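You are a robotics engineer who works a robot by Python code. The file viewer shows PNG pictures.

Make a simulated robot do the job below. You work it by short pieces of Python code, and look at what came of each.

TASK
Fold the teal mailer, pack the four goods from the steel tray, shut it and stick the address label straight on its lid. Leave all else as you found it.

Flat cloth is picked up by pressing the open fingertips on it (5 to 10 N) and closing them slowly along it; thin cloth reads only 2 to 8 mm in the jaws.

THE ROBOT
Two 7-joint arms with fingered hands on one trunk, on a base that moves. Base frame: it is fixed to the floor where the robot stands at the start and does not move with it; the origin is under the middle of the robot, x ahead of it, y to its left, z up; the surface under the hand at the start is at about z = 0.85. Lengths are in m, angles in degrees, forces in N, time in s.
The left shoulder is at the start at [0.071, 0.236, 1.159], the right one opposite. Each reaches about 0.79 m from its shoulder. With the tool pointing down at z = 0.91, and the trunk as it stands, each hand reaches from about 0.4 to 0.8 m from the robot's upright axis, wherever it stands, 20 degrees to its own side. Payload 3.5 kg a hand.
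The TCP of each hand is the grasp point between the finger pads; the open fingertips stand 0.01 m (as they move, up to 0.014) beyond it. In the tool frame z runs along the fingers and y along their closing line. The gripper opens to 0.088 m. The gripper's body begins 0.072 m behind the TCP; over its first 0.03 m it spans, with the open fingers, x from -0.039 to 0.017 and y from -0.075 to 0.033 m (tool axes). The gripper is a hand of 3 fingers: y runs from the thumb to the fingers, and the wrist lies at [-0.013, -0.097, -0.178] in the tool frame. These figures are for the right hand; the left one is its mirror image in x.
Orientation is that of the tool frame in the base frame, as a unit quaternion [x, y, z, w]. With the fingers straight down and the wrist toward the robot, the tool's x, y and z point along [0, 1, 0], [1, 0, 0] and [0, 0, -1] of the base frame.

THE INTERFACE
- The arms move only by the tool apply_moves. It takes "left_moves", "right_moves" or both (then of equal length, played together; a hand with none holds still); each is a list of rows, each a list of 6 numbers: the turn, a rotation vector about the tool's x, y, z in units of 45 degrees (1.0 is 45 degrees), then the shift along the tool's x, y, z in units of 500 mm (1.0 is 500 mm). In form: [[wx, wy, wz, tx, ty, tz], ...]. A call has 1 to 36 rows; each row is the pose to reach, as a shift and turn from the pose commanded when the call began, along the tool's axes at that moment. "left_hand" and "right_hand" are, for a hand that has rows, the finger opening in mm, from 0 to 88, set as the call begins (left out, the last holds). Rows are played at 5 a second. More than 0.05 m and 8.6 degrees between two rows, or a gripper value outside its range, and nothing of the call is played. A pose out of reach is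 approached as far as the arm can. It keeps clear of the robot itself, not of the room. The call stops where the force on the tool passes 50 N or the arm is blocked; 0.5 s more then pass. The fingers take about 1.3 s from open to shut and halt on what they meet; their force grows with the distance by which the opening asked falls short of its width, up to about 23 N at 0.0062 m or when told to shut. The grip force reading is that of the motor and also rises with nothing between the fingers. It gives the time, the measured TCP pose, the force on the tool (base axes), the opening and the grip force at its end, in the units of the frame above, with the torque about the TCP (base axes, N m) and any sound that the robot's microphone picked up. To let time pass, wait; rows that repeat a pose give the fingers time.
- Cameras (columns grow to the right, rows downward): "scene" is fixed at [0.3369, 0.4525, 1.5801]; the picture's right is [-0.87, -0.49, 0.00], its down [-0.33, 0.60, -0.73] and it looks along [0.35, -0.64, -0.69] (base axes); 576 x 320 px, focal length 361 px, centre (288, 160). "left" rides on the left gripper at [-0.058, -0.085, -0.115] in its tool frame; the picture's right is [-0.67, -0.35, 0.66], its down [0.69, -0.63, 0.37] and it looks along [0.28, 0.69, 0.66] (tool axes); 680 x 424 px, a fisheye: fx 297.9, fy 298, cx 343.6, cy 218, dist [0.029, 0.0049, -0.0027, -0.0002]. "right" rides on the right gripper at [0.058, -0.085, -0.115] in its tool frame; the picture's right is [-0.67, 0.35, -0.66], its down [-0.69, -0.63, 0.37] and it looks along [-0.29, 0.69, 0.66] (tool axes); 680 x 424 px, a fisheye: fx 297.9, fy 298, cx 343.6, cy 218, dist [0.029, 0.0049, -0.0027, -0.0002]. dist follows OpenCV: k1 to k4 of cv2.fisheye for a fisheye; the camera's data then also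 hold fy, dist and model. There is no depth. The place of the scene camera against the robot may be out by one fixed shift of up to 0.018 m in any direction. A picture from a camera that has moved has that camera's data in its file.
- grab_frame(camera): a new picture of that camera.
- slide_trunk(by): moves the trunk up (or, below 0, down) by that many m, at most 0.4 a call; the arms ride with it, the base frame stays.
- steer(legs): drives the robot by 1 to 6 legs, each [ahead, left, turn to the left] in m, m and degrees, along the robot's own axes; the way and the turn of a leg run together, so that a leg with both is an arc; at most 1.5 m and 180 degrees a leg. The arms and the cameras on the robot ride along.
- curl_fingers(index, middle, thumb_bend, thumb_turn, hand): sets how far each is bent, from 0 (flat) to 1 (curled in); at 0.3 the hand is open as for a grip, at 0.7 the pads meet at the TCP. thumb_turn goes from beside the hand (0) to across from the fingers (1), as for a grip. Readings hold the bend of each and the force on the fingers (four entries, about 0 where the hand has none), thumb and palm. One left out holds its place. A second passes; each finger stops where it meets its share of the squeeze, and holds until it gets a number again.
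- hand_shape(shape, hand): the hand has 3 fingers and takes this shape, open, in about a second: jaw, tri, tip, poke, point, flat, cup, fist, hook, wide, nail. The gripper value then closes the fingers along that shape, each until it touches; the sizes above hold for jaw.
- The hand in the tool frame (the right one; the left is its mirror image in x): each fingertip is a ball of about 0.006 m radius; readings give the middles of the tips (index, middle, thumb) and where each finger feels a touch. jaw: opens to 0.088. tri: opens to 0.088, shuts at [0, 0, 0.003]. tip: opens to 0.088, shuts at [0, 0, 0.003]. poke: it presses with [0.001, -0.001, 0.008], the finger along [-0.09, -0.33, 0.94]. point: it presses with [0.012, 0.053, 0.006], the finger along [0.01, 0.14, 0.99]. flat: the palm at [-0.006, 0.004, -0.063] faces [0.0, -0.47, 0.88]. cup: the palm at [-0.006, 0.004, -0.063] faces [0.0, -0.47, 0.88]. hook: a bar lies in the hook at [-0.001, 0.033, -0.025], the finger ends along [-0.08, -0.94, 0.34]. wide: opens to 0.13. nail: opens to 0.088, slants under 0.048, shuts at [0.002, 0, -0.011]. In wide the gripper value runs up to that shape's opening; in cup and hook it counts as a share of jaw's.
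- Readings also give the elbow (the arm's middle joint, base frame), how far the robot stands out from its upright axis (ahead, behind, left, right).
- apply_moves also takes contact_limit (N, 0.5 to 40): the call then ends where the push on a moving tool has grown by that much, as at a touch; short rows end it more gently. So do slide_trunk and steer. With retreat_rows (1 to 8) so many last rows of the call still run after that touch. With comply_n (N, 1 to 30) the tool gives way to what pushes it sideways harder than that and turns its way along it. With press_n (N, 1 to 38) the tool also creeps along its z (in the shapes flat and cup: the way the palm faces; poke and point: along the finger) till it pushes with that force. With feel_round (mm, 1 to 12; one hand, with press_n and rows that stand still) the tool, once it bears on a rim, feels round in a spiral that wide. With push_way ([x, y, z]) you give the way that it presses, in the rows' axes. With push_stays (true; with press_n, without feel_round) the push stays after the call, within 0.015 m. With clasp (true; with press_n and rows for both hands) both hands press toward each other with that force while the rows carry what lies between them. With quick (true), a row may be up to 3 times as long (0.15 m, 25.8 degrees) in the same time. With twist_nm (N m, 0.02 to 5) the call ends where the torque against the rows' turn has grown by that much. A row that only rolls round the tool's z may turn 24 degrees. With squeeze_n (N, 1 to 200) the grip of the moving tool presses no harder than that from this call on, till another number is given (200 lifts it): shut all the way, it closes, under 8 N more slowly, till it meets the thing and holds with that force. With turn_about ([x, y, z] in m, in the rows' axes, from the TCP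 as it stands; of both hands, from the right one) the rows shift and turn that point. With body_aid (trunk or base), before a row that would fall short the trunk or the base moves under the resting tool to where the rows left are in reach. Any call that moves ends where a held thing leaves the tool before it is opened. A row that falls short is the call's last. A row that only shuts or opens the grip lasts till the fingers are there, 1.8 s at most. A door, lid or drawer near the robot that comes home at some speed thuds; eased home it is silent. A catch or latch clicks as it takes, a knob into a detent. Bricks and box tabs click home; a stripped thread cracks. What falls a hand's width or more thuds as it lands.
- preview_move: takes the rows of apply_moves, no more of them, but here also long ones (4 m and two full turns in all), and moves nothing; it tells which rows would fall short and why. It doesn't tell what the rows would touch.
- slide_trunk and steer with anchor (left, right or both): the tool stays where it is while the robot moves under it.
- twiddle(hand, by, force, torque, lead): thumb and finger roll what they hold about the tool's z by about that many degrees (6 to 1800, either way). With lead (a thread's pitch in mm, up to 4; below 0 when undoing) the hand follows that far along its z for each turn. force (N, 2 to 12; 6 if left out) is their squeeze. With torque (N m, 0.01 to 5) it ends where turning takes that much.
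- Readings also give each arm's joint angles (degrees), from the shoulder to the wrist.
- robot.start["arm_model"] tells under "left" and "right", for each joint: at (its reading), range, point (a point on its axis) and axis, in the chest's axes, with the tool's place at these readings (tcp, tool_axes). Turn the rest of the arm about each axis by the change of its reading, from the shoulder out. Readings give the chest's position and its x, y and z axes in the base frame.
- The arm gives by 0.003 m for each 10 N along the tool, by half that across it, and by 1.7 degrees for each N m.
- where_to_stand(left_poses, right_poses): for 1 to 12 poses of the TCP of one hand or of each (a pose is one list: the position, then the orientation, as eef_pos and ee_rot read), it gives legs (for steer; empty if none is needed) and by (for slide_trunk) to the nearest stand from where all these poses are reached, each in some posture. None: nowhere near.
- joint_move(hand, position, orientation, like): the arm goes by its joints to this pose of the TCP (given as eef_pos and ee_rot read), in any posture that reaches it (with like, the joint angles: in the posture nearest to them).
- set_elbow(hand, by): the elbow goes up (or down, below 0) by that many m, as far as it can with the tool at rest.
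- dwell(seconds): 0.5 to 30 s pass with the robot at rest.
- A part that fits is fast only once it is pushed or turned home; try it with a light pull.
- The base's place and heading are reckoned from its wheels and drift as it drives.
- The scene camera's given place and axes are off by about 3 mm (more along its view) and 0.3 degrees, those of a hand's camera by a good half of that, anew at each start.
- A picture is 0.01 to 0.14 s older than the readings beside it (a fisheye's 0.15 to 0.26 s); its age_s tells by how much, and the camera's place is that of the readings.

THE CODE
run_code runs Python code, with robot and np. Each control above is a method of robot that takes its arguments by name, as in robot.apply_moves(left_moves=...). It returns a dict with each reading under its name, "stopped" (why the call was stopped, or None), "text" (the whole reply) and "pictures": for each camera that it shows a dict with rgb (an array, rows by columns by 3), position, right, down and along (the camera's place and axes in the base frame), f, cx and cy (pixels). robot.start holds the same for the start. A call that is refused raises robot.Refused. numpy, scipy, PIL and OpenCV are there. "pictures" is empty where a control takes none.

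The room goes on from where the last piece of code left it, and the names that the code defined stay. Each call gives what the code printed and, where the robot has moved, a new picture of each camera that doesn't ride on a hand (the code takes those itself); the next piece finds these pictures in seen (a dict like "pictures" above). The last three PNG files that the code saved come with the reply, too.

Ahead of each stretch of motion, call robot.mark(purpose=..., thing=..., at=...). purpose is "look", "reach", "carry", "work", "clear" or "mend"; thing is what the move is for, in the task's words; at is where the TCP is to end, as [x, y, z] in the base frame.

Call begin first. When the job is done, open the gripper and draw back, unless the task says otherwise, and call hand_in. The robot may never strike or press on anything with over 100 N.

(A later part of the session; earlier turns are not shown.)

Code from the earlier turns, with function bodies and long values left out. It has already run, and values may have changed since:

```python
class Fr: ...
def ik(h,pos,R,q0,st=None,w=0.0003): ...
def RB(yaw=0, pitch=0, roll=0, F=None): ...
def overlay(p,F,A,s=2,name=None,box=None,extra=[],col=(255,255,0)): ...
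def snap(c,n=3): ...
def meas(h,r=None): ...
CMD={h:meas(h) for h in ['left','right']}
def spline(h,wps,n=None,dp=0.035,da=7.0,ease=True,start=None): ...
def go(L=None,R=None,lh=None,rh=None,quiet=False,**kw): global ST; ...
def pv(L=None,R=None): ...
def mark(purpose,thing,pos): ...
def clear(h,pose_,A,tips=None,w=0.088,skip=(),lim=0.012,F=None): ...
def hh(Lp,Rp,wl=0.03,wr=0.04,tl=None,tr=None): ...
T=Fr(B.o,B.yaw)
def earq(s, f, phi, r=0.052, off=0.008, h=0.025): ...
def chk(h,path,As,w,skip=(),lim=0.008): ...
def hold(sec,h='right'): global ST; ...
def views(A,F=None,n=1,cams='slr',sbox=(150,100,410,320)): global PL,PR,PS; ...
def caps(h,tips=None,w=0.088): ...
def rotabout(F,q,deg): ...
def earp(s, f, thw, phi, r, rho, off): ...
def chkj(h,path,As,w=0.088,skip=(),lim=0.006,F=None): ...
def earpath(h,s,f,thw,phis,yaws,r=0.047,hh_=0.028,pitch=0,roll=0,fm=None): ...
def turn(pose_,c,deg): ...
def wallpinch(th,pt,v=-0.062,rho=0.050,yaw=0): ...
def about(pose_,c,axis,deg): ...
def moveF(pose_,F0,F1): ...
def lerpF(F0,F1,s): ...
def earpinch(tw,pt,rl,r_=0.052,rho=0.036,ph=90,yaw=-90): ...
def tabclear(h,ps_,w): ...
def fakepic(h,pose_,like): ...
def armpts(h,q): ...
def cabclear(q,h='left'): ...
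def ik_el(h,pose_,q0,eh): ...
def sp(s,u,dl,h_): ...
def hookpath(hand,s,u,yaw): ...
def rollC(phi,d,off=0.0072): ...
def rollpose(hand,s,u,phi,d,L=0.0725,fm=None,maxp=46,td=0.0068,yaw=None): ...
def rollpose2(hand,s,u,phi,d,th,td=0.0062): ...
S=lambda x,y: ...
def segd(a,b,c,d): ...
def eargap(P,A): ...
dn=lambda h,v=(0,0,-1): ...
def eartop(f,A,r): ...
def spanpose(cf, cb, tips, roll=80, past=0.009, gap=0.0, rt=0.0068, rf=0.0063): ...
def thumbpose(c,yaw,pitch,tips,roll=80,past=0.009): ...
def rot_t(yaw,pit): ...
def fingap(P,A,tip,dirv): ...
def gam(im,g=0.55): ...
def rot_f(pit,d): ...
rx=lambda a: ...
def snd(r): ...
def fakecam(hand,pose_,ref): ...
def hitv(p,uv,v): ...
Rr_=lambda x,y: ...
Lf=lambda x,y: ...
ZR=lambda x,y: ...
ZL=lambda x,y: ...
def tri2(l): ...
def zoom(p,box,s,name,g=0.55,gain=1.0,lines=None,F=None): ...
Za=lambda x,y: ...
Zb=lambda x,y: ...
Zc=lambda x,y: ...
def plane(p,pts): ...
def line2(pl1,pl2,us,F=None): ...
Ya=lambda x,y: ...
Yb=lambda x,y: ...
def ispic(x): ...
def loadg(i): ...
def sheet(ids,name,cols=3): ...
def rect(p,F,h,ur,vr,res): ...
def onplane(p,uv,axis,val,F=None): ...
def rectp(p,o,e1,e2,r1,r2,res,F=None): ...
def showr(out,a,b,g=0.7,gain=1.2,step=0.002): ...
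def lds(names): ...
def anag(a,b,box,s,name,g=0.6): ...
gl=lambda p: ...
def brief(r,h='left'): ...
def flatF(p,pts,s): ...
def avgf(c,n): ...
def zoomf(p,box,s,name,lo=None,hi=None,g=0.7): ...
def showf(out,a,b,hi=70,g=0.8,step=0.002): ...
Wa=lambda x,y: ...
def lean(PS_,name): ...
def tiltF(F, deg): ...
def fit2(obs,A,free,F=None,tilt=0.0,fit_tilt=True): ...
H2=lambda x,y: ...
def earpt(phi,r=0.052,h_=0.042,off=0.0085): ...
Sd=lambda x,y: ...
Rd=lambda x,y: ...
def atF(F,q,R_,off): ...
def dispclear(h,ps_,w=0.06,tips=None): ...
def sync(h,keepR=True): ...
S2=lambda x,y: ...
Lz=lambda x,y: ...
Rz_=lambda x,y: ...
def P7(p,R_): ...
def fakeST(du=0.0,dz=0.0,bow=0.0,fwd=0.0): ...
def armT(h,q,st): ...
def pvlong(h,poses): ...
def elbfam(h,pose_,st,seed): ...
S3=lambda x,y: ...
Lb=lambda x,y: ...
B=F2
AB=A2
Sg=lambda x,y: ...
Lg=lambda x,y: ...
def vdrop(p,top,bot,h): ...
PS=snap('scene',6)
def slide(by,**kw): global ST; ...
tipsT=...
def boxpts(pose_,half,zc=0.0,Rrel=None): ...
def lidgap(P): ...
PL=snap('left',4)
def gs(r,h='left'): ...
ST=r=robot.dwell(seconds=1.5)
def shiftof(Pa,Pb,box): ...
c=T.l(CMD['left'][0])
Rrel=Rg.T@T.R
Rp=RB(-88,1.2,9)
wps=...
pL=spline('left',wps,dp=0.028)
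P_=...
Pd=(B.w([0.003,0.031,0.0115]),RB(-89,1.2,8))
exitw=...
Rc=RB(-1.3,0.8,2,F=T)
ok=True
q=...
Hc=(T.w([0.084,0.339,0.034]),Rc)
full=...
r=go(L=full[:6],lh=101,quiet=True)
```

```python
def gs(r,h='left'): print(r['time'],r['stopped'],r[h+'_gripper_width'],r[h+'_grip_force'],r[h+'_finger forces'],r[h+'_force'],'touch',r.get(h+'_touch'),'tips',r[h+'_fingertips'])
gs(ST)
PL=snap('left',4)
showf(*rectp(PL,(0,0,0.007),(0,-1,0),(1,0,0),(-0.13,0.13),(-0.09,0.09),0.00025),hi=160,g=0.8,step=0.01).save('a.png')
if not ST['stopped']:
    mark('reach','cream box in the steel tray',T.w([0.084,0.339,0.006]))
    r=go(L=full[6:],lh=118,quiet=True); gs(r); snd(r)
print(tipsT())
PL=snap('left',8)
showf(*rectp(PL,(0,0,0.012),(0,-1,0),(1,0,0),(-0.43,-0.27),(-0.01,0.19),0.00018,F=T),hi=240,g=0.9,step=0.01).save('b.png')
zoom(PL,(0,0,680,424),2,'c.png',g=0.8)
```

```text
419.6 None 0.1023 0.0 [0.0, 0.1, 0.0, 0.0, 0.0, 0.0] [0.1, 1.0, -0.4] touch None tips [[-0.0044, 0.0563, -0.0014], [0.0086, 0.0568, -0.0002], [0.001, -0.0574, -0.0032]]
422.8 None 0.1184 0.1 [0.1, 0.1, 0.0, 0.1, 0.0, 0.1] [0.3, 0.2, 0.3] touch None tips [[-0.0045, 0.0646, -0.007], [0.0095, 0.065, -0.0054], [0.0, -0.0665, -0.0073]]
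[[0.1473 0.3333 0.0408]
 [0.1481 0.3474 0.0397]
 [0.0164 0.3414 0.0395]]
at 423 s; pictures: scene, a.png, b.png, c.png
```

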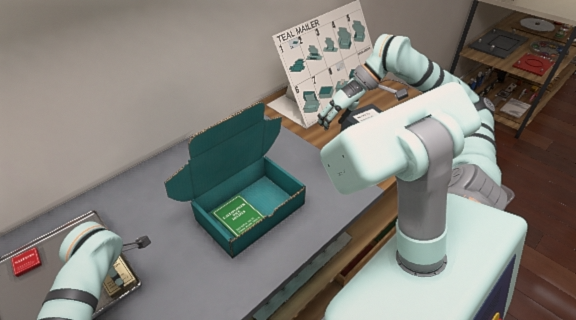

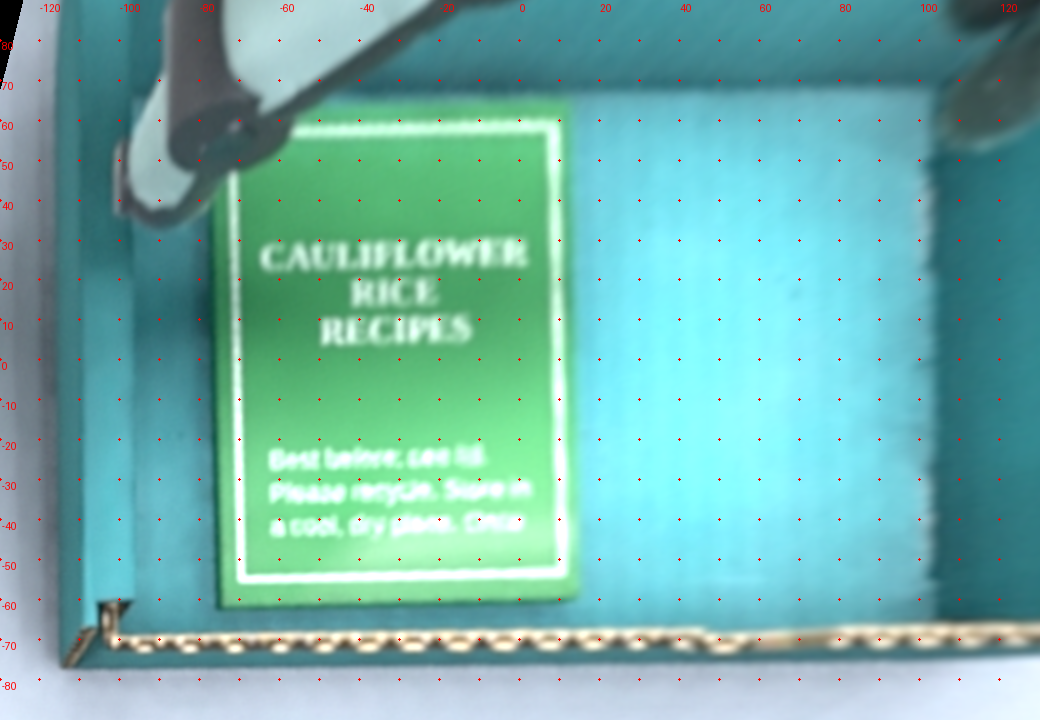

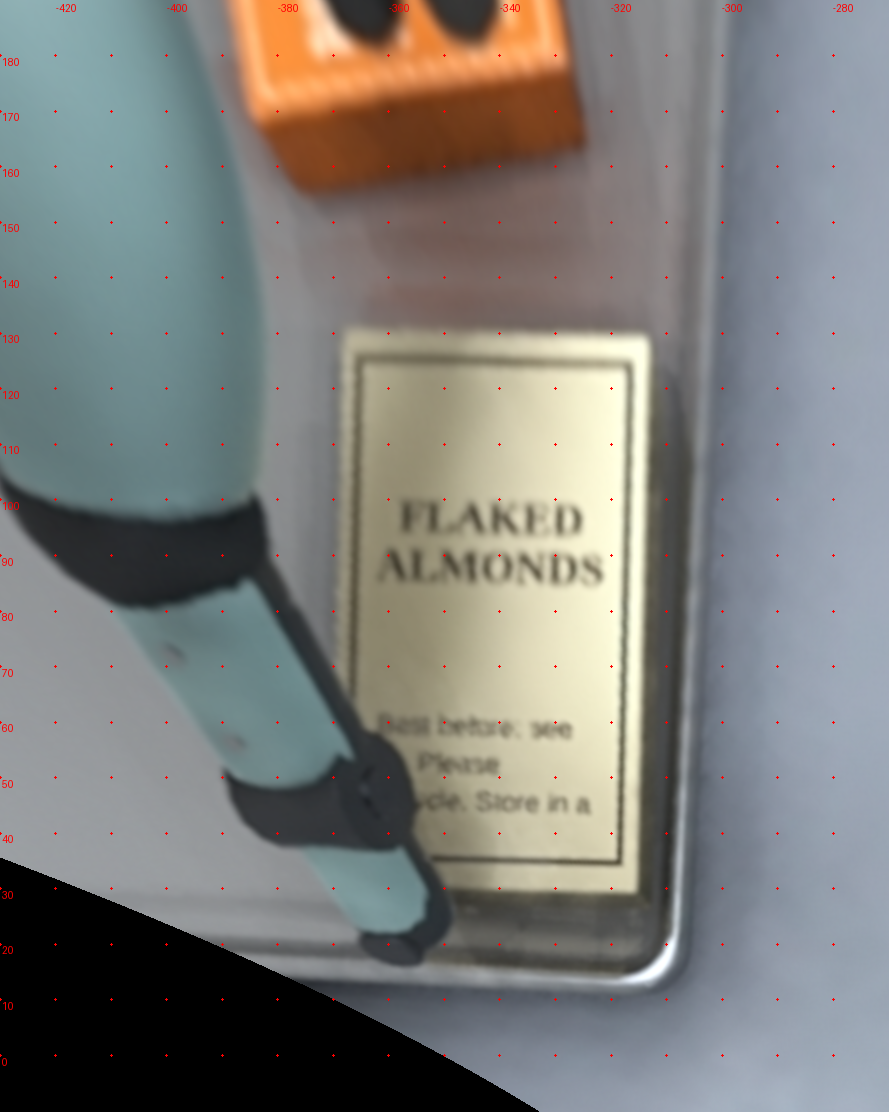

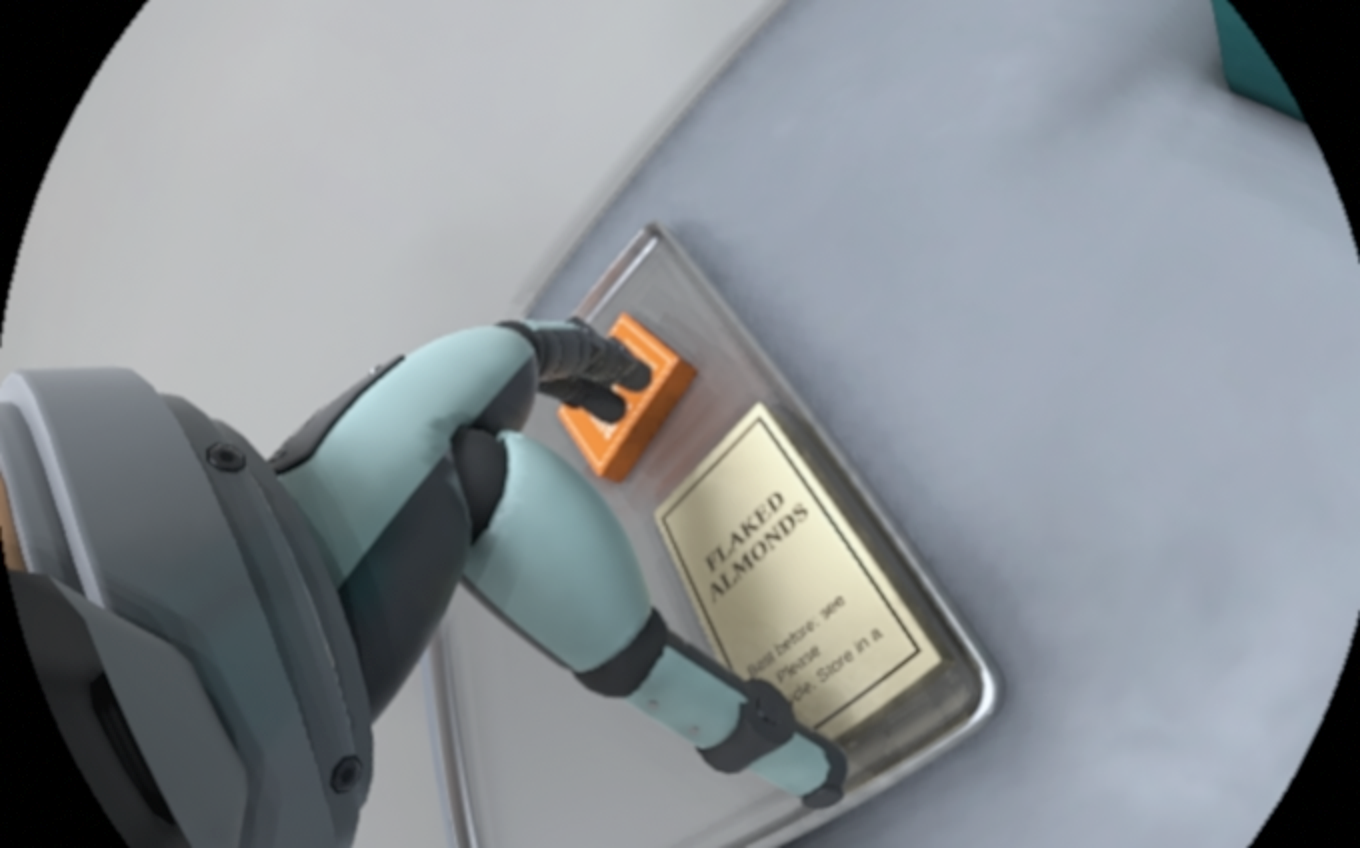

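```python
Pa=(T.w([0.0882,0.340,0.018]),Rc); Pg=(T.w([0.0882,0.340,0.001]),Rc)
r=go(L=spline('left',[Pa],n=2,ease=False)+spline('left',[Pg],n=4,ease=False,start=Pa),contact_limit=3,quiet=True); gs(r); print(tipsT(),T.l(meas('left')[0]))
```

```text
424.7 None 0.12 0.0 [0.0, 0.0, 0.1, 0.1, 0.9, 0.1] [-0.4, 0.5, 0.3] touch [None, None, [0.001, -0.0528, -0.0144]] tips [[-0.0045, 0.0646, -0.007], [0.0095, 0.065, -0.0054], [0.0, -0.0665, -0.0073]]
[[0.1525 0.3337 0.0098]
 [0.1532 0.3478 0.0087]
 [0.0215 0.3408 0.0089]] [0.08810069 0.33975807 0.0023    ]
at 425 s; pictures: scene
```

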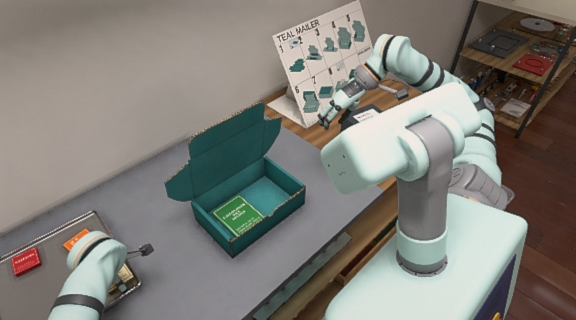

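```python
P1=(T.w([0.0870,0.340,0.0022]),Rc); P2=(T.w([0.0860,0.340,0.0035]),Rc)
r=go(L=[P1,P2,P2,P2,P2,P2],lh=88,squeeze_n=7,quiet=True); gs(r); print(tipsT(),T.l(meas('left')[0]),r['left_bend'])
PL=snap('left',4); zoom(PL,(200,100,600,424),3.3,'c.png',g=0.8); PR=snap('right',4)
```

```text
426.4 None 0.1002 6.8 [7.2, 4.3, 0.0, 0.0, 7.5, 0.0] [1.3, 0.3, 5.0] touch [[-0.0057, 0.0477, -0.0066], [0.0059, 0.058, 0.006], [0.0005, -0.0525, -0.0085]] tips [[-0.0049, 0.0528, 0.0004], [0.0098, 0.0552, -0.0008], [0.0003, -0.0564, -0.0038]]
[[0.1395 0.3353 0.007 ]
 [0.1421 0.3499 0.0087]
 [0.0303 0.3424 0.0092]] [0.08676022 0.34113761 0.0065    ] [0.28, 0.27, 0.05, 0.98]
at 426 s; pictures: scene, c.png
```

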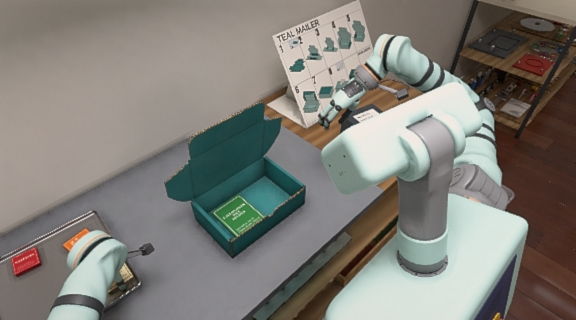

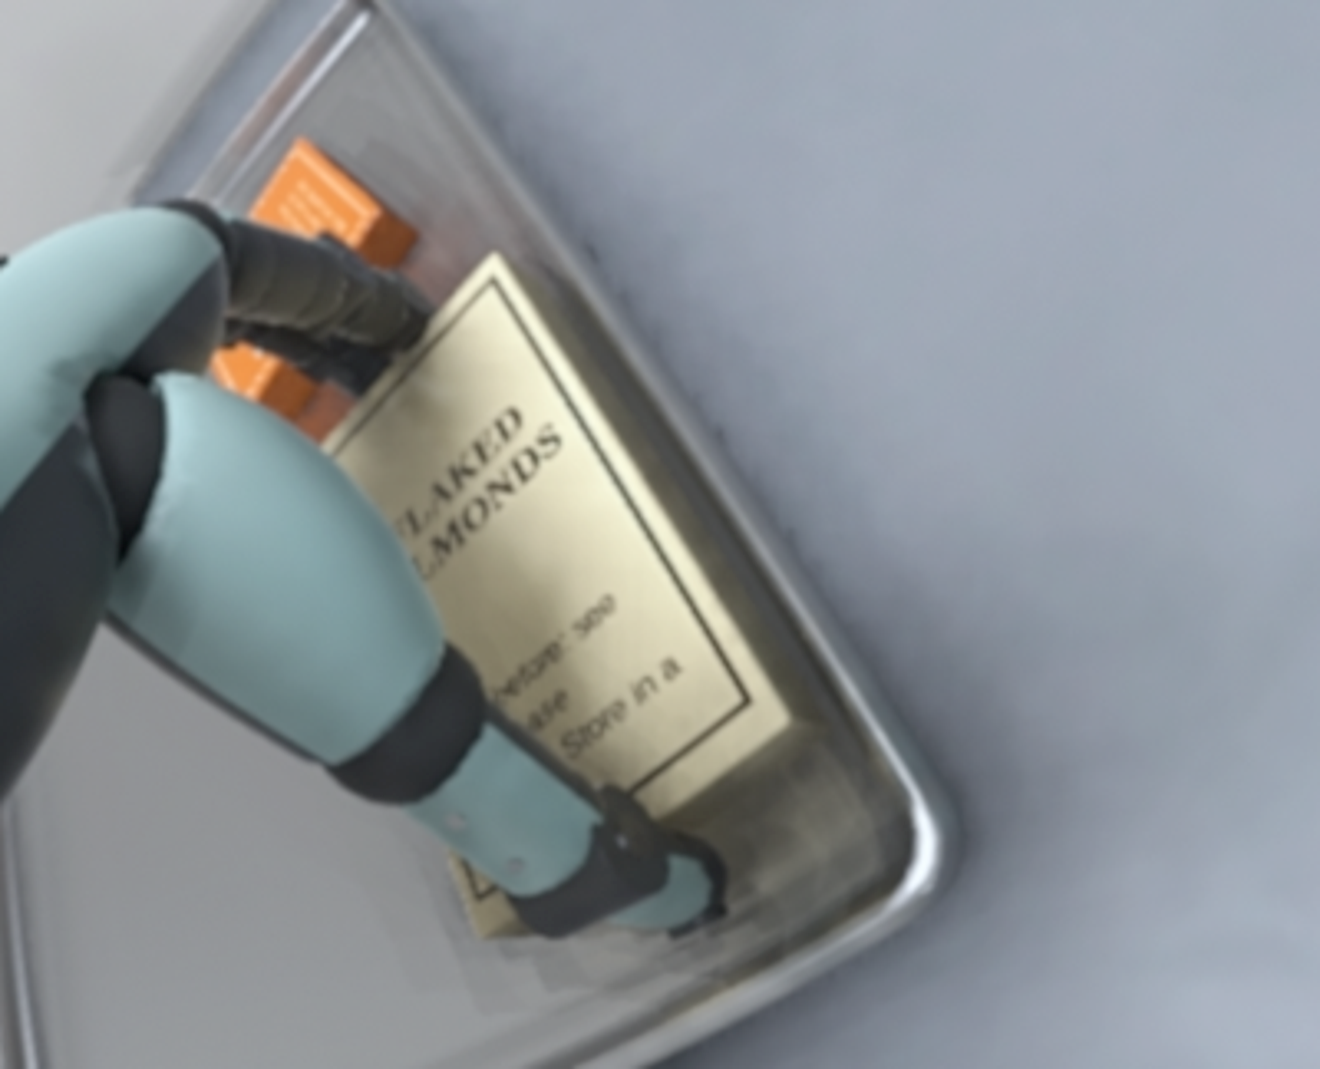

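```python
c=T.l(CMD['left'][0]); Rp=RB(-90,0.8,5)
lift=[(T.w([c[0],c[1]+0.001*k,h_]),Rc) for k,h_ in enumerate([0.008,0.014,0.021,0.028])]
wps=[(T.w([0.066,0.325,0.050]),RB(-12,0.8,2,F=T)),(B.w([0.0,0.24,0.090]),RB(-48,0.8,3)),(B.w([-0.022,0.12,0.104]),RB(-80,0.8,5)),(B.w([-0.019,0.04,0.090]),Rp),(B.w([-0.018,0.031,0.058]),Rp),(B.w([-0.018,0.031,0.022]),Rp)]
pL=spline('left',wps,dp=0.03,start=lift[-1])
Rrel=Rc.T@Fr(T.o,T.yaw-1.3).R
q=np.array(ST['left_joint angles'],float); ok=True; emin=9
for x in lift+pL:
    q,e,_=ik('left',*x,q,ST); P_=boxpts(x,np.array([0.052,0.029,0.006]),0.0,Rrel); emin=min(emin,armT('left',q,ST)[1][2])
    lg=lidgap(P_); cl=clear('left',x,AB,w=0.10,lim=0.008,skip=('base',))
    if min(lg)<0.010 or cl or e>0.5: print(B.l(x[0]).round(3),lg,cl,e); ok=False
print('elbow min',emin,P_.min(0).round(3),P_.max(0).round(3))
r=pv(L=lift+pL)
if ok and 'every row' in r['text']:
    mark('carry','cream box',B.w([-0.018,0.031,0.013]))
    r=go(L=lift,quiet=True); gs(r); tc=r.get('left_touch')
    if not r['stopped'] and tc and tc[0] and tc[2] and tc[0][2]<-0.003 and tc[2][2]<-0.005:
        r=go(L=pL,quiet=True); gs(r); print(B.l(meas('left')[0]).round(4),T.l(r['left_elbow'])); snd(r)
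    views(AB,n=2,cams='sl')
```

```text
elbow min 0.124 [-0.047 -0.021  0.014] [0.011 0.083 0.03 ]
preview: every row is in reach
left fingertips at the last pose, as now bent (base frame): [[0.67, -0.01, 0.874], [0.684, -0.016, 0.875], [0.707, 0.094, 0.876]]
427.7 None 0.0982 7.0 [7.6, 1.0, 0.0, 0.0, 8.7, 0.0] [0.8, 0.1, -0.3] touch [[-0.006, 0.0482, -0.0062], [0.009, 0.0478, 0.0003], [0.0002, -0.0526, -0.0095]] tips [[-0.0049, 0.0528, 0.0004], [0.0088, 0.0532, 0.0017], [-0.0003, -0.0568, -0.0019]]
432.1 None 0.0981 7.1 [7.1, 0.7, 0.0, 0.0, 8.0, 0.0] [0.1, -0.9, -0.6] touch [[-0.0054, 0.0477, -0.0057], [0.0091, 0.0481, 0.0011], [-0.0008, -0.0515, -0.0099]] tips [[-0.0049, 0.0528, 0.0004], [0.0092, 0.0527, 0.0013], [-0.001, -0.0568, -0.0031]]
[-0.0178  0.0298  0.0208] [-0.13905864  0.39666097  0.129     ]
at 432 s; pictures: scene, a.png, c.png
```

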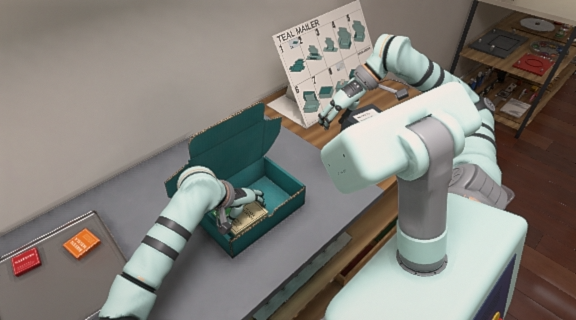

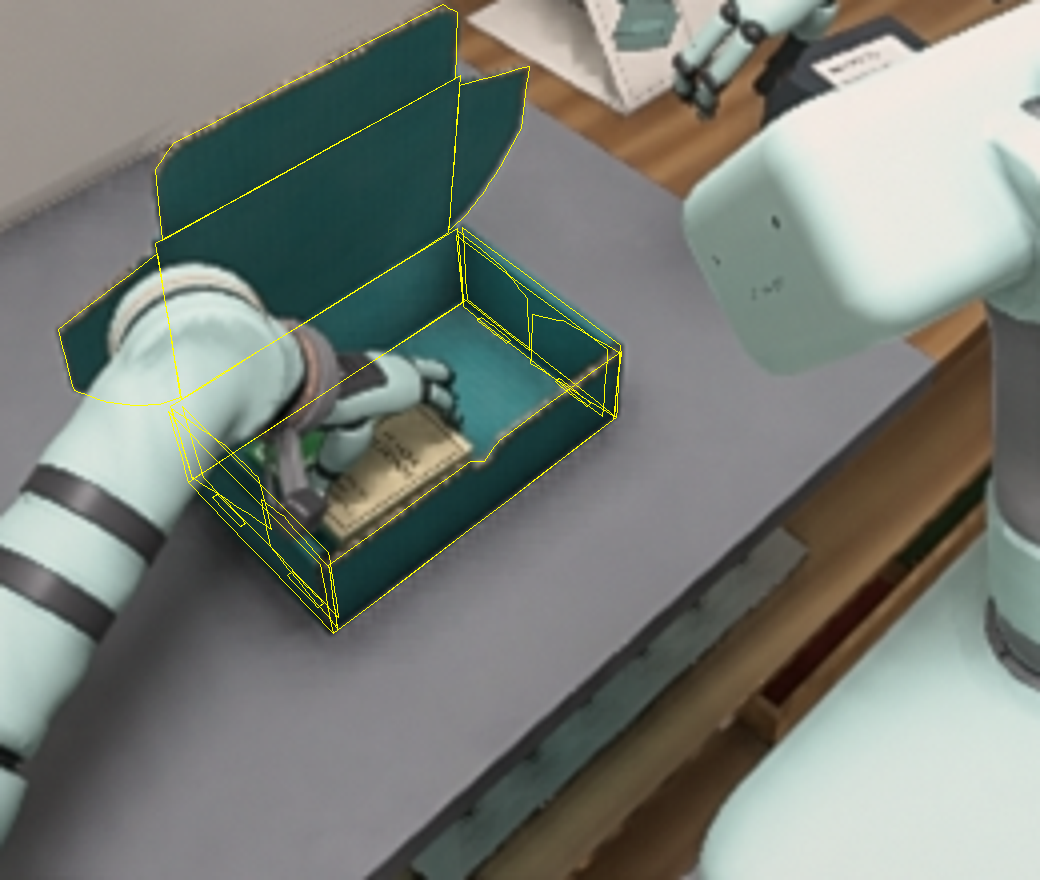

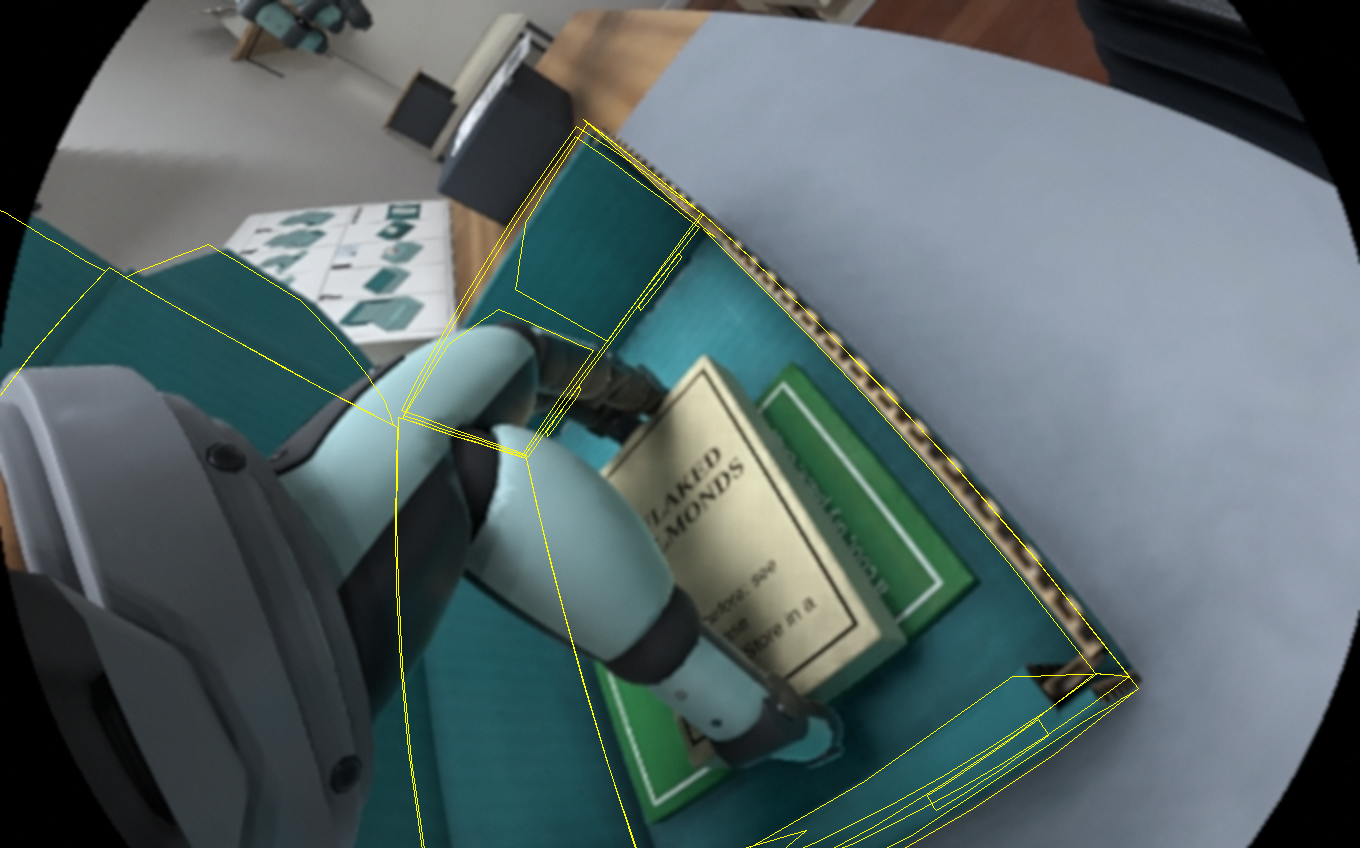

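```python
Pd=(B.w([-0.018,0.031,0.0138]),RB(-90,0.8,4))
exitw=[(B.w([-0.018,0.031,0.048]),RB(-89,1,6)),(B.w([-0.022,0.048,0.094]),RB(-84,1,7)),(B.w([-0.024,0.13,0.110]),RB(-62,0,5))]
Ro=RB(9.5,0,2,F=T); Ho=(T.w([0.200,0.360,0.034]),Ro)
full=[Pd]*2+spline('left',exitw+[(T.w([0.06,0.28,0.095]),RB(-20,0,3,F=T)),(T.w([0.178,0.350,0.058]),RB(5,0,2,F=T)),Ho],start=Pd)
q=np.array(ST['left_joint angles'],float); ok=True
for i,x in enumerate(full):
    q,e,_=ik('left',*x,q,ST); cl=clear('left',x,AB,w=0.11 if i<8 else 0.076,lim=0.006,skip=('base','beL','feL'))
    if cl or e>0.5: print(i,B.l(x[0]).round(3),cl,round(e,1),armT('left',q,ST)[1]); ok=False
r=pv(L=[Pd]+full)
if ok and 'every row' in r['text']:
    r=go(L=spline('left',[Pd],n=2),quiet=True); gs(r)
    mark('clear','cream box',exitw[1][0])
    r=go(L=full[:6],lh=111,quiet=True); gs(r)
    if not r['stopped']:
        mark('reach','orange packet in the steel tray',T.w([0.2025,0.361,0.011]))
        r=go(L=full[6:],lh=76,quiet=True); gs(r); snd(r)
    print(tipsT())
    PL=snap('left',8); PS=snap('scene',4)
    showf(*rectp(PL,(0,0,0.012),(0,-1,0),(1,0,0),(-0.52,-0.29),(0.13,0.30),0.00018,F=T),hi=240,g=0.9,step=0.01).save('b.png')
    overlay(PS,B,AB,4,'a.png',box=(150,100,410,320))
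```

```text
preview: every row is in reach
left fingertips at the last pose, as now bent (base frame): [[1.038, 0.27, 0.886], [1.04, 0.284, 0.885], [0.929, 0.287, 0.889]]
432.8 None 0.0984 7.6 [7.4, 0.8, 0.0, 0.0, 8.2, 0.0] [0.6, 0.4, 1.3] touch [[-0.0055, 0.0476, -0.0066], [0.0082, 0.0483, 0.0002], [-0.0011, -0.052, -0.0101]] tips [[-0.0049, 0.0528, 0.0004], [0.0092, 0.0527, 0.0013], [-0.001, -0.0568, -0.0031]]
435.4 None 0.1113 0.1 [0.1, 0.1, 0.0, 0.1, 0.0, 0.0] [0.0, -0.2, 0.8] touch None tips [[-0.0046, 0.0612, -0.0051], [0.0081, 0.0611, -0.0045], [-0.0004, -0.0622, -0.005]]
439.6 None 0.0756 0.1 [0.0, 0.0, 0.0, 0.1, 0.0, 0.0] [-0.8, -0.1, 0.3] touch None tips [[-0.0054, 0.0439, 0.0025], [0.0094, 0.0438, 0.0027], [0.001, -0.0444, 0.0022]]
[[0.2444 0.3624 0.032 ]
 [0.2419 0.3769 0.0323]
 [0.1563 0.354  0.0323]]
at 440 s; pictures: scene, b.png, a.png
```

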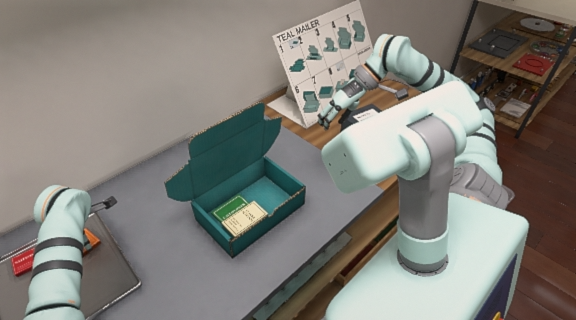

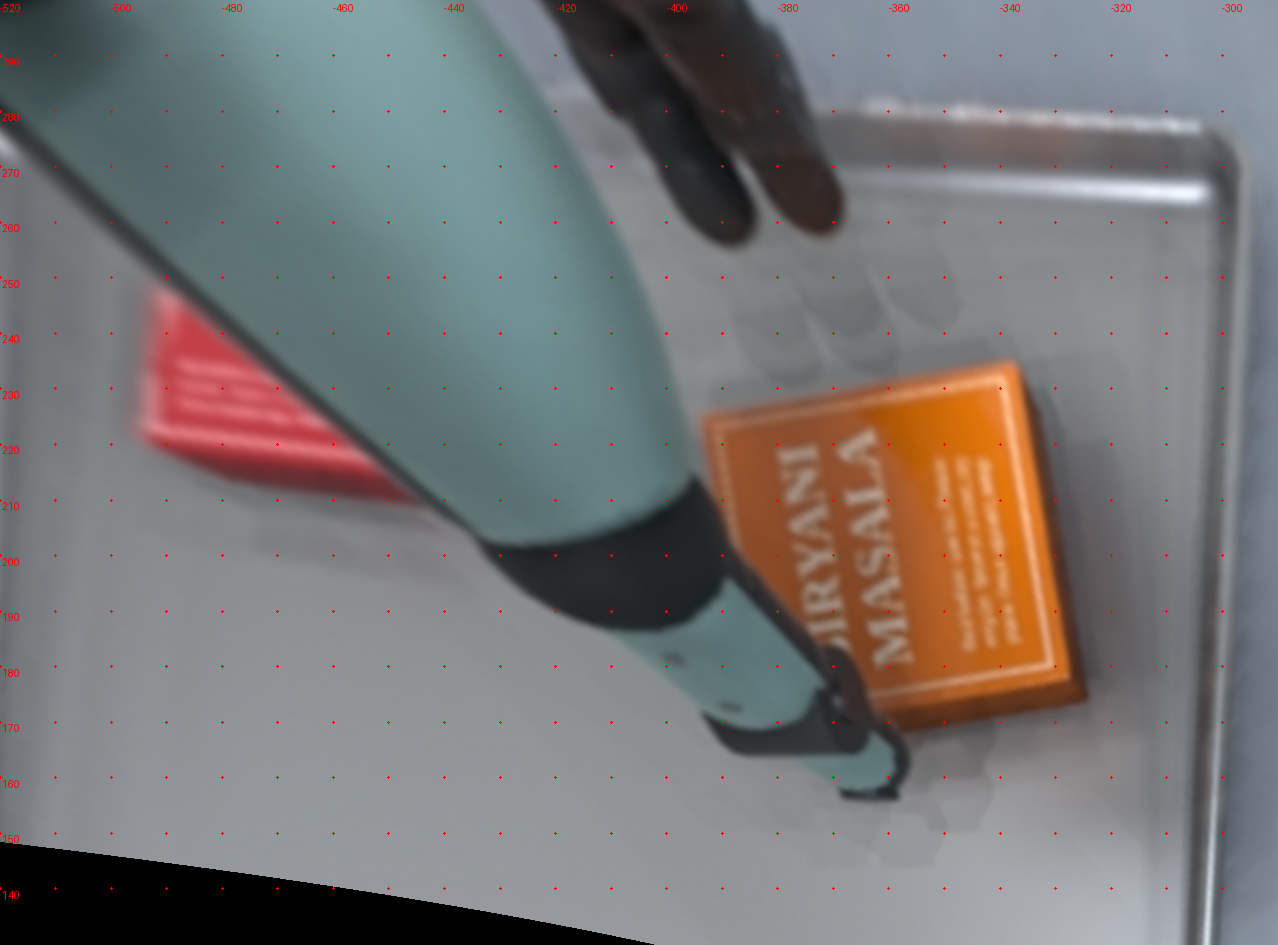

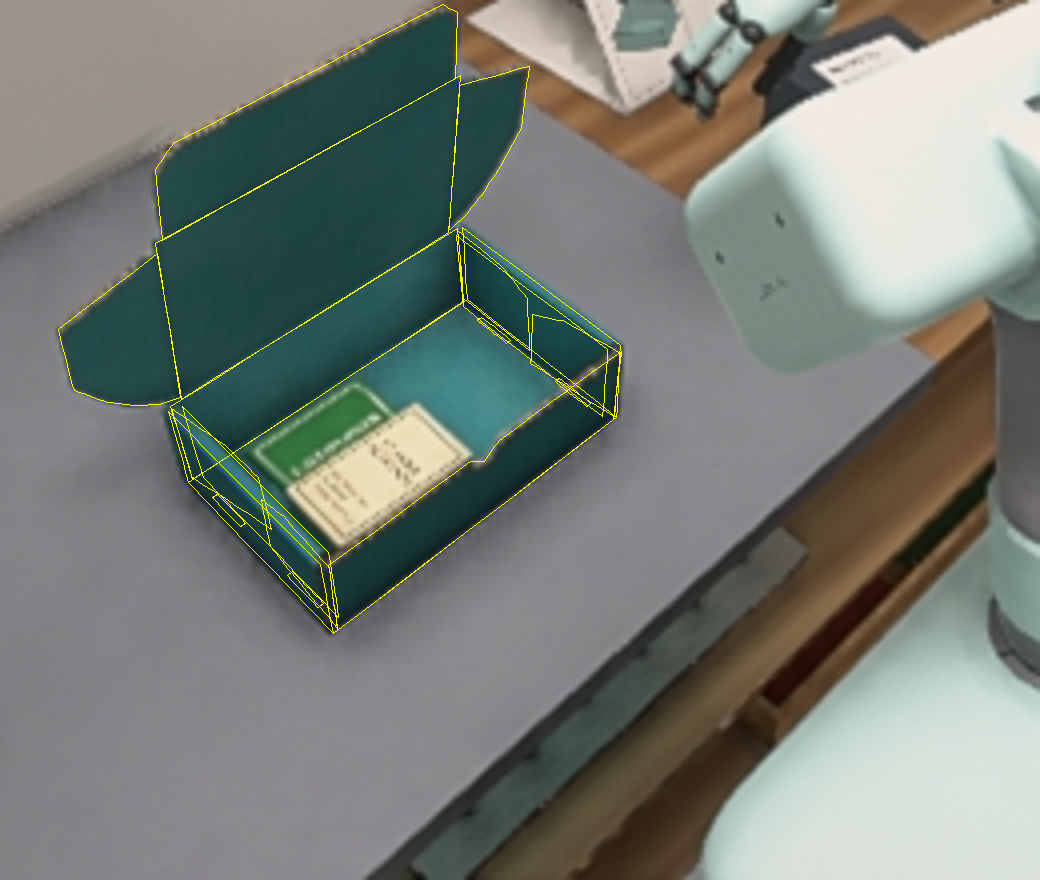

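```python
Pg=(T.w([0.2012,0.3595,0.0105]),Ro); Rp=RB(0,0,2)
c=T.l(Pg[0])
lift=[(T.w([c[0]-0.001*k,c[1],h_]),Ro) for k,h_ in enumerate([0.016,0.026])]
wps=[(T.w([0.16,0.34,0.060]),RB(7,0,2,F=T)),(B.w([0.0,0.235,0.094]),RB(-8,0,2)),(B.w([-0.022,0.10,0.102]),RB(-10,0,2)),(B.w([-0.010,-0.042,0.085]),RB(-3,0,2)),(B.w([-0.003,-0.058,0.05]),Rp),(B.w([-0.002,-0.059,0.018]),Rp)]
pL=spline('left',wps,dp=0.036,start=lift[-1])
Rrel=Ro.T@Fr(T.o,T.yaw+9.7).R
def chkcarry(path,half,zc,w):
    q=np.array(ST['left_joint angles'],float); ok=True; emin=9; hm=999
    for x in path:
        q,e,_=ik('left',*x,q,ST); P_=boxpts(x,np.array(half),zc,Rrel); emin=min(emin,armT('left',q,ST)[1][2]); hm=min(hm,hh(x,meas('right'),w,0.036)[0])
        lg=lidgap(P_); cl=clear('left',x,AB,w=w,lim=0.008,skip=('base',))
        if min(lg)<0.010 or cl or e>0.5: print(B.l(x[0]).round(3),lg,cl,e); ok=False
    print('elbow min',emin,'hands',hm,q.round(),P_.min(0).round(3),P_.max(0).round(3)); return ok and emin>0.085 and hm>20
ok=chkcarry([Pg]+lift+pL,[0.029,0.029,0.005],-0.004,0.066)
r=pv(L=[Pg]+lift+pL)
if ok and 'every row' in r['text']:
    r=go(L=spline('left',[Pg],n=4),contact_limit=4,quiet=True); gs(r); print(tipsT())
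    if tipsT()[:,2].max()<0.0105:
        r=go(L=[(CMD['left'][0],Ro)]*5,lh=44,squeeze_n=7,quiet=True); gs(r)
        if r['left_finger forces'][4]>3:
            mark('carry','orange packet',B.w([-0.002,-0.059,0.011]))
            r=go(L=lift+pL,quiet=True); gs(r); print(B.l(meas('left')[0]).round(4),T.l(r['left_elbow'])); snd(r)
    views(AB,n=2)
```

```text
elbow min 0.17 hands 57 [ 103.   26.  -76.  102.   91. -115.  134.] [-0.031 -0.088  0.009] [ 0.027 -0.03   0.019]
preview: every row is in reach
left fingertips at the last pose, as now bent (base frame): [[0.72, -0.069, 0.866], [0.724, -0.056, 0.867], [0.636, -0.038, 0.868]]
440.9 None 0.0756 0.1 [0.0, 1.0, 0.0, 0.1, 0.0, 0.0] [0.5, 0.2, 1.7] touch [None, [0.0047, 0.0462, 0.0094], None] tips [[-0.0054, 0.0439, 0.0025], [0.0094, 0.0438, 0.0027], [0.001, -0.0444, 0.0022]]
[[0.2458 0.3615 0.0085]
 [0.2432 0.3761 0.0088]
 [0.1577 0.3532 0.0089]]
442.1 None 0.0546 7.0 [4.6, 2.5, 0.0, 0.0, 6.8, 0.1] [0.3, 0.3, 2.3] touch [[-0.0055, 0.031, 0.0052], [0.0077, 0.03, 0.0043], [-0.0009, -0.0313, 0.0044]] tips [[-0.0049, 0.0331, 0.004], [0.0084, 0.0339, 0.0029], [-0.0005, -0.0332, 0.0023]]
447.0 None 0.0548 6.8 [4.1, 2.0, 0.0, 0.0, 6.2, 0.1] [0.3, -0.6, -0.4] touch [[-0.0054, 0.0288, 0.0031], [0.0093, 0.028, 0.0024], [0.0005, -0.0292, 0.0023]] tips [[-0.0049, 0.0331, 0.004], [0.0091, 0.0328, 0.0029], [-0.0005, -0.0332, 0.0023]]
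[-0.0029 -0.0614  0.0173] [-0.08339611  0.24779586  0.2133    ]
at 447 s; pictures: scene, a.png, b.png, c.png
```

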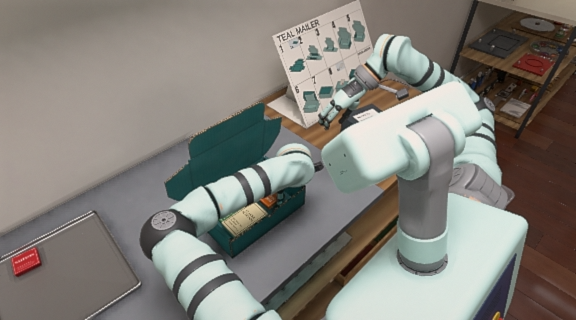

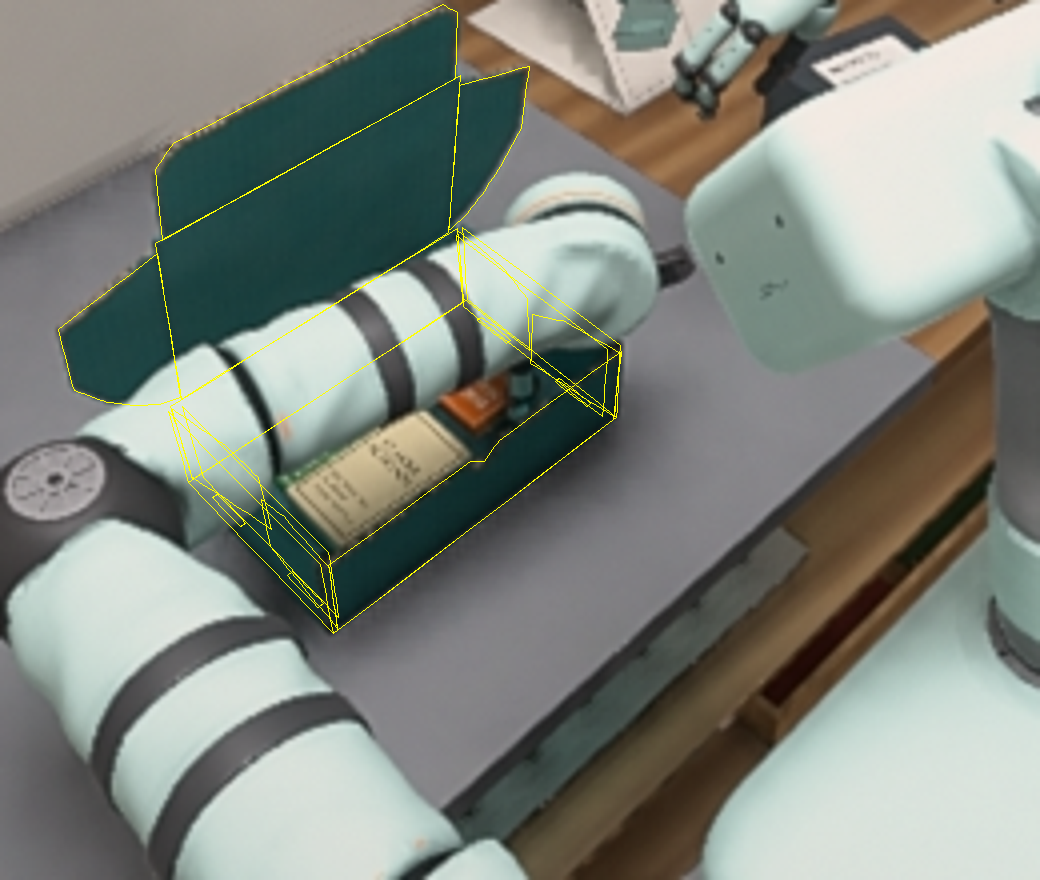

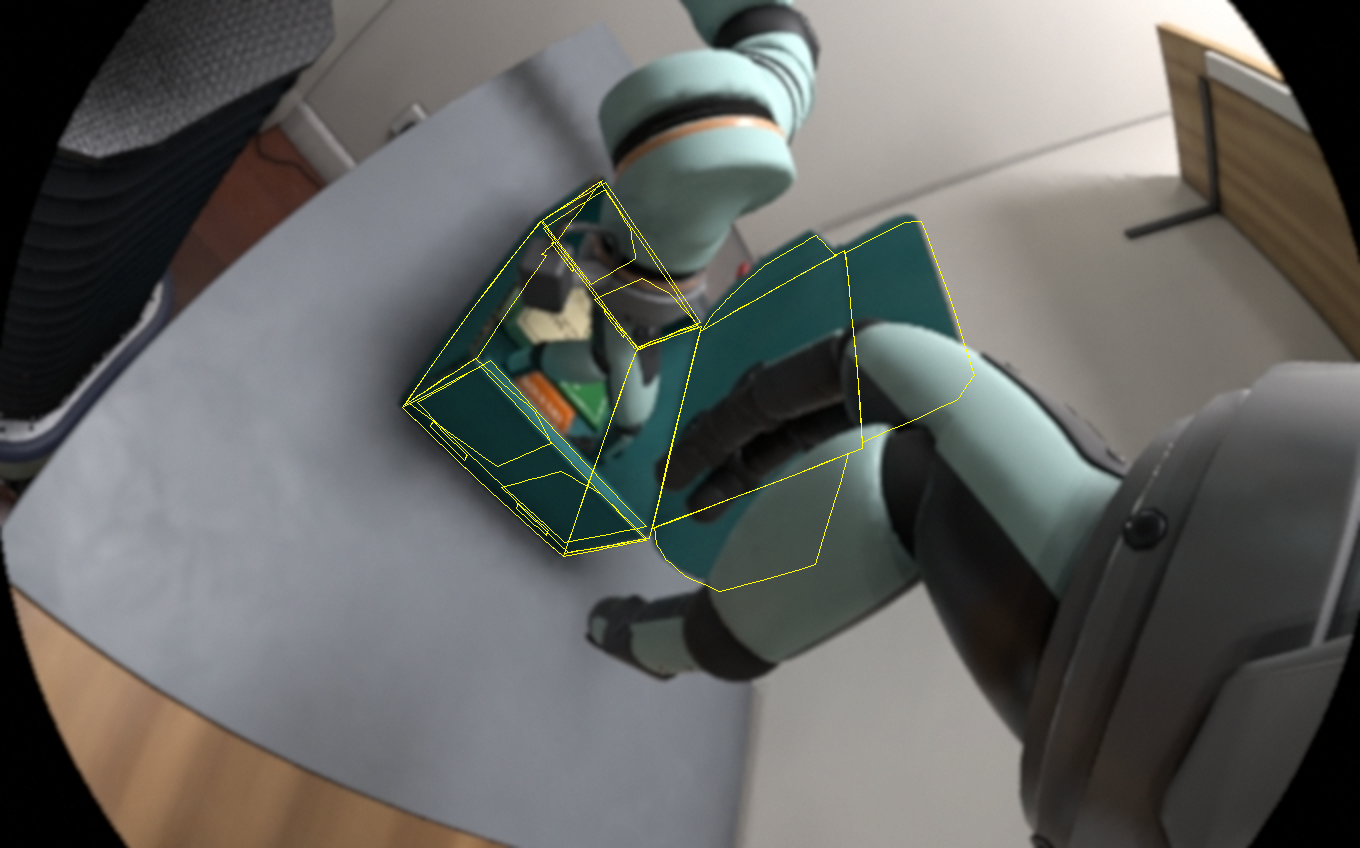

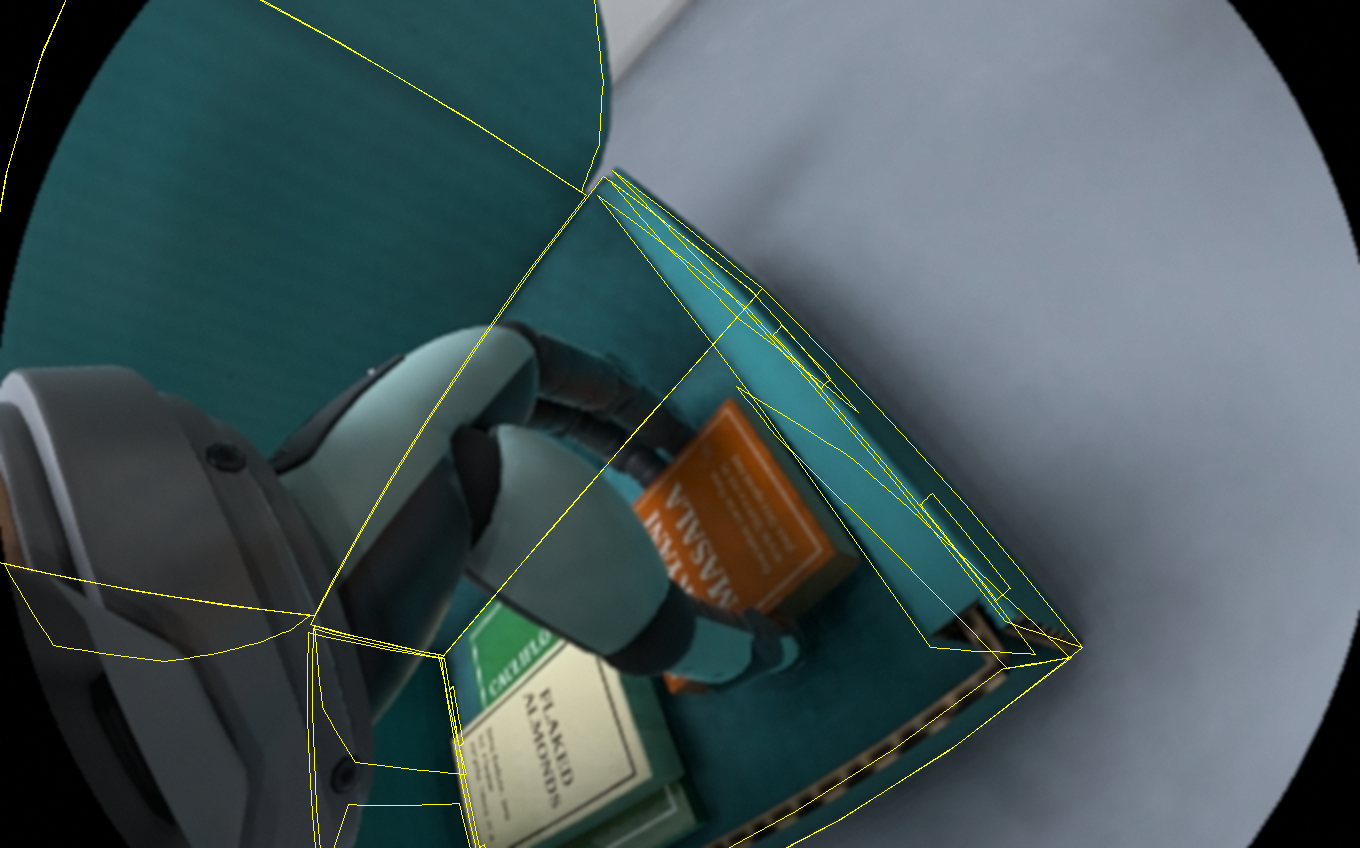

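```python
Pd=(B.w([-0.002,-0.058,0.0128]),RB(0,0,2))
exitw=[(B.w([-0.004,-0.056,0.048]),RB(0,0,2)),(B.w([-0.016,-0.02,0.092]),RB(-4,0,2)),(B.w([-0.020,0.12,0.104]),RB(-8,0,2))]
Rr_=RB(-6.5,0,1.5,F=T); Hr=(T.w([0.237,0.464,0.032]),Rr_)
full=[Pd]*2+spline('left',exitw+[(T.w([0.06,0.30,0.10]),RB(-8,0,2,F=T)),(T.w([0.212,0.448,0.056]),RB(-6.5,0,2,F=T)),Hr],start=Pd,dp=0.04)
q=np.array(ST['left_joint angles'],float); ok=True
for i,x in enumerate(full):
    q,e,_=ik('left',*x,q,ST); cl=clear('left',x,AB,w=0.068,lim=0.006,skip=('base',))
    if cl or e>0.5: print(i,B.l(x[0]).round(3),cl,round(e,1),armT('left',q,ST)[1]); ok=False
print(q.round(),armT('left',q,ST))
r=pv(L=[Pd]+full+[(T.w([0.239,0.464,0.010]),Rr_)])
if 'every row' in r['text'] and ok:
    r=go(L=spline('left',[Pd],n=2),quiet=True); gs(r)
    mark('clear','orange packet',exitw[1][0])
    r=go(L=full[:6],lh=69,quiet=True); gs(r)
    if not r['stopped']:
        mark('reach','red packet in the steel tray',T.w([0.239,0.464,0.011]))
        r=go(L=full[6:],lh=62,quiet=True); gs(r); snd(r)
    print(tipsT())
    PL=snap('left',8); PS=snap('scene',4)
    showf(*rectp(PL,(0,0,0.011),(0,-1,0),(1,0,0),(-0.53,-0.40),(0.18,0.31),0.00013,F=T),hi=240,g=0.9,step=0.01).save('b.png')
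    overlay(PS,B,AB,4,'a.png',box=(150,100,410,320))
```

```text
[ 85.  56. -44.  34.  98. -71.   4.] (array([-0.39 ,  0.254,  0.205]), array([-0.138,  0.421,  0.187]), array([0.142, 0.483, 0.21 ]))
preview: every row is in reach
left fingertips at the last pose, as now bent (base frame): [[1.081, 0.353, 0.859], [1.086, 0.366, 0.859], [1.022, 0.383, 0.859]]
448.5 None 0.0531 7.3 [4.4, 2.0, 0.0, 0.0, 6.4, 0.0] [0.2, -0.2, -0.4] touch [[-0.0053, 0.0302, 0.003], [0.009, 0.0287, 0.003], [-0.0007, -0.0291, 0.0032]] tips [[-0.0049, 0.0331, 0.004], [0.0091, 0.0328, 0.0029], [-0.0008, -0.0327, 0.0029]]
451.0 None 0.0695 0.0 [0.0, 0.0, 0.0, 0.1, 0.0, 0.0] [-0.3, 0.7, -0.3] touch None tips [[-0.0054, 0.0397, 0.0032], [0.0085, 0.0403, 0.0031], [-0.0001, -0.0403, 0.0036]]
455.6 None 0.0655 0.0 [0.0, 0.0, 0.0, 0.0, 0.0, 0.1] [0.0, 0.4, 0.2] touch None tips [[-0.0053, 0.037, 0.0042], [0.0089, 0.0367, 0.0032], [0.0001, -0.0374, 0.0028]]
[[0.2735 0.4514 0.0281]
 [0.2748 0.4655 0.0295]
 [0.2002 0.4654 0.0297]]
at 456 s; pictures: scene, b.png, a.png
```

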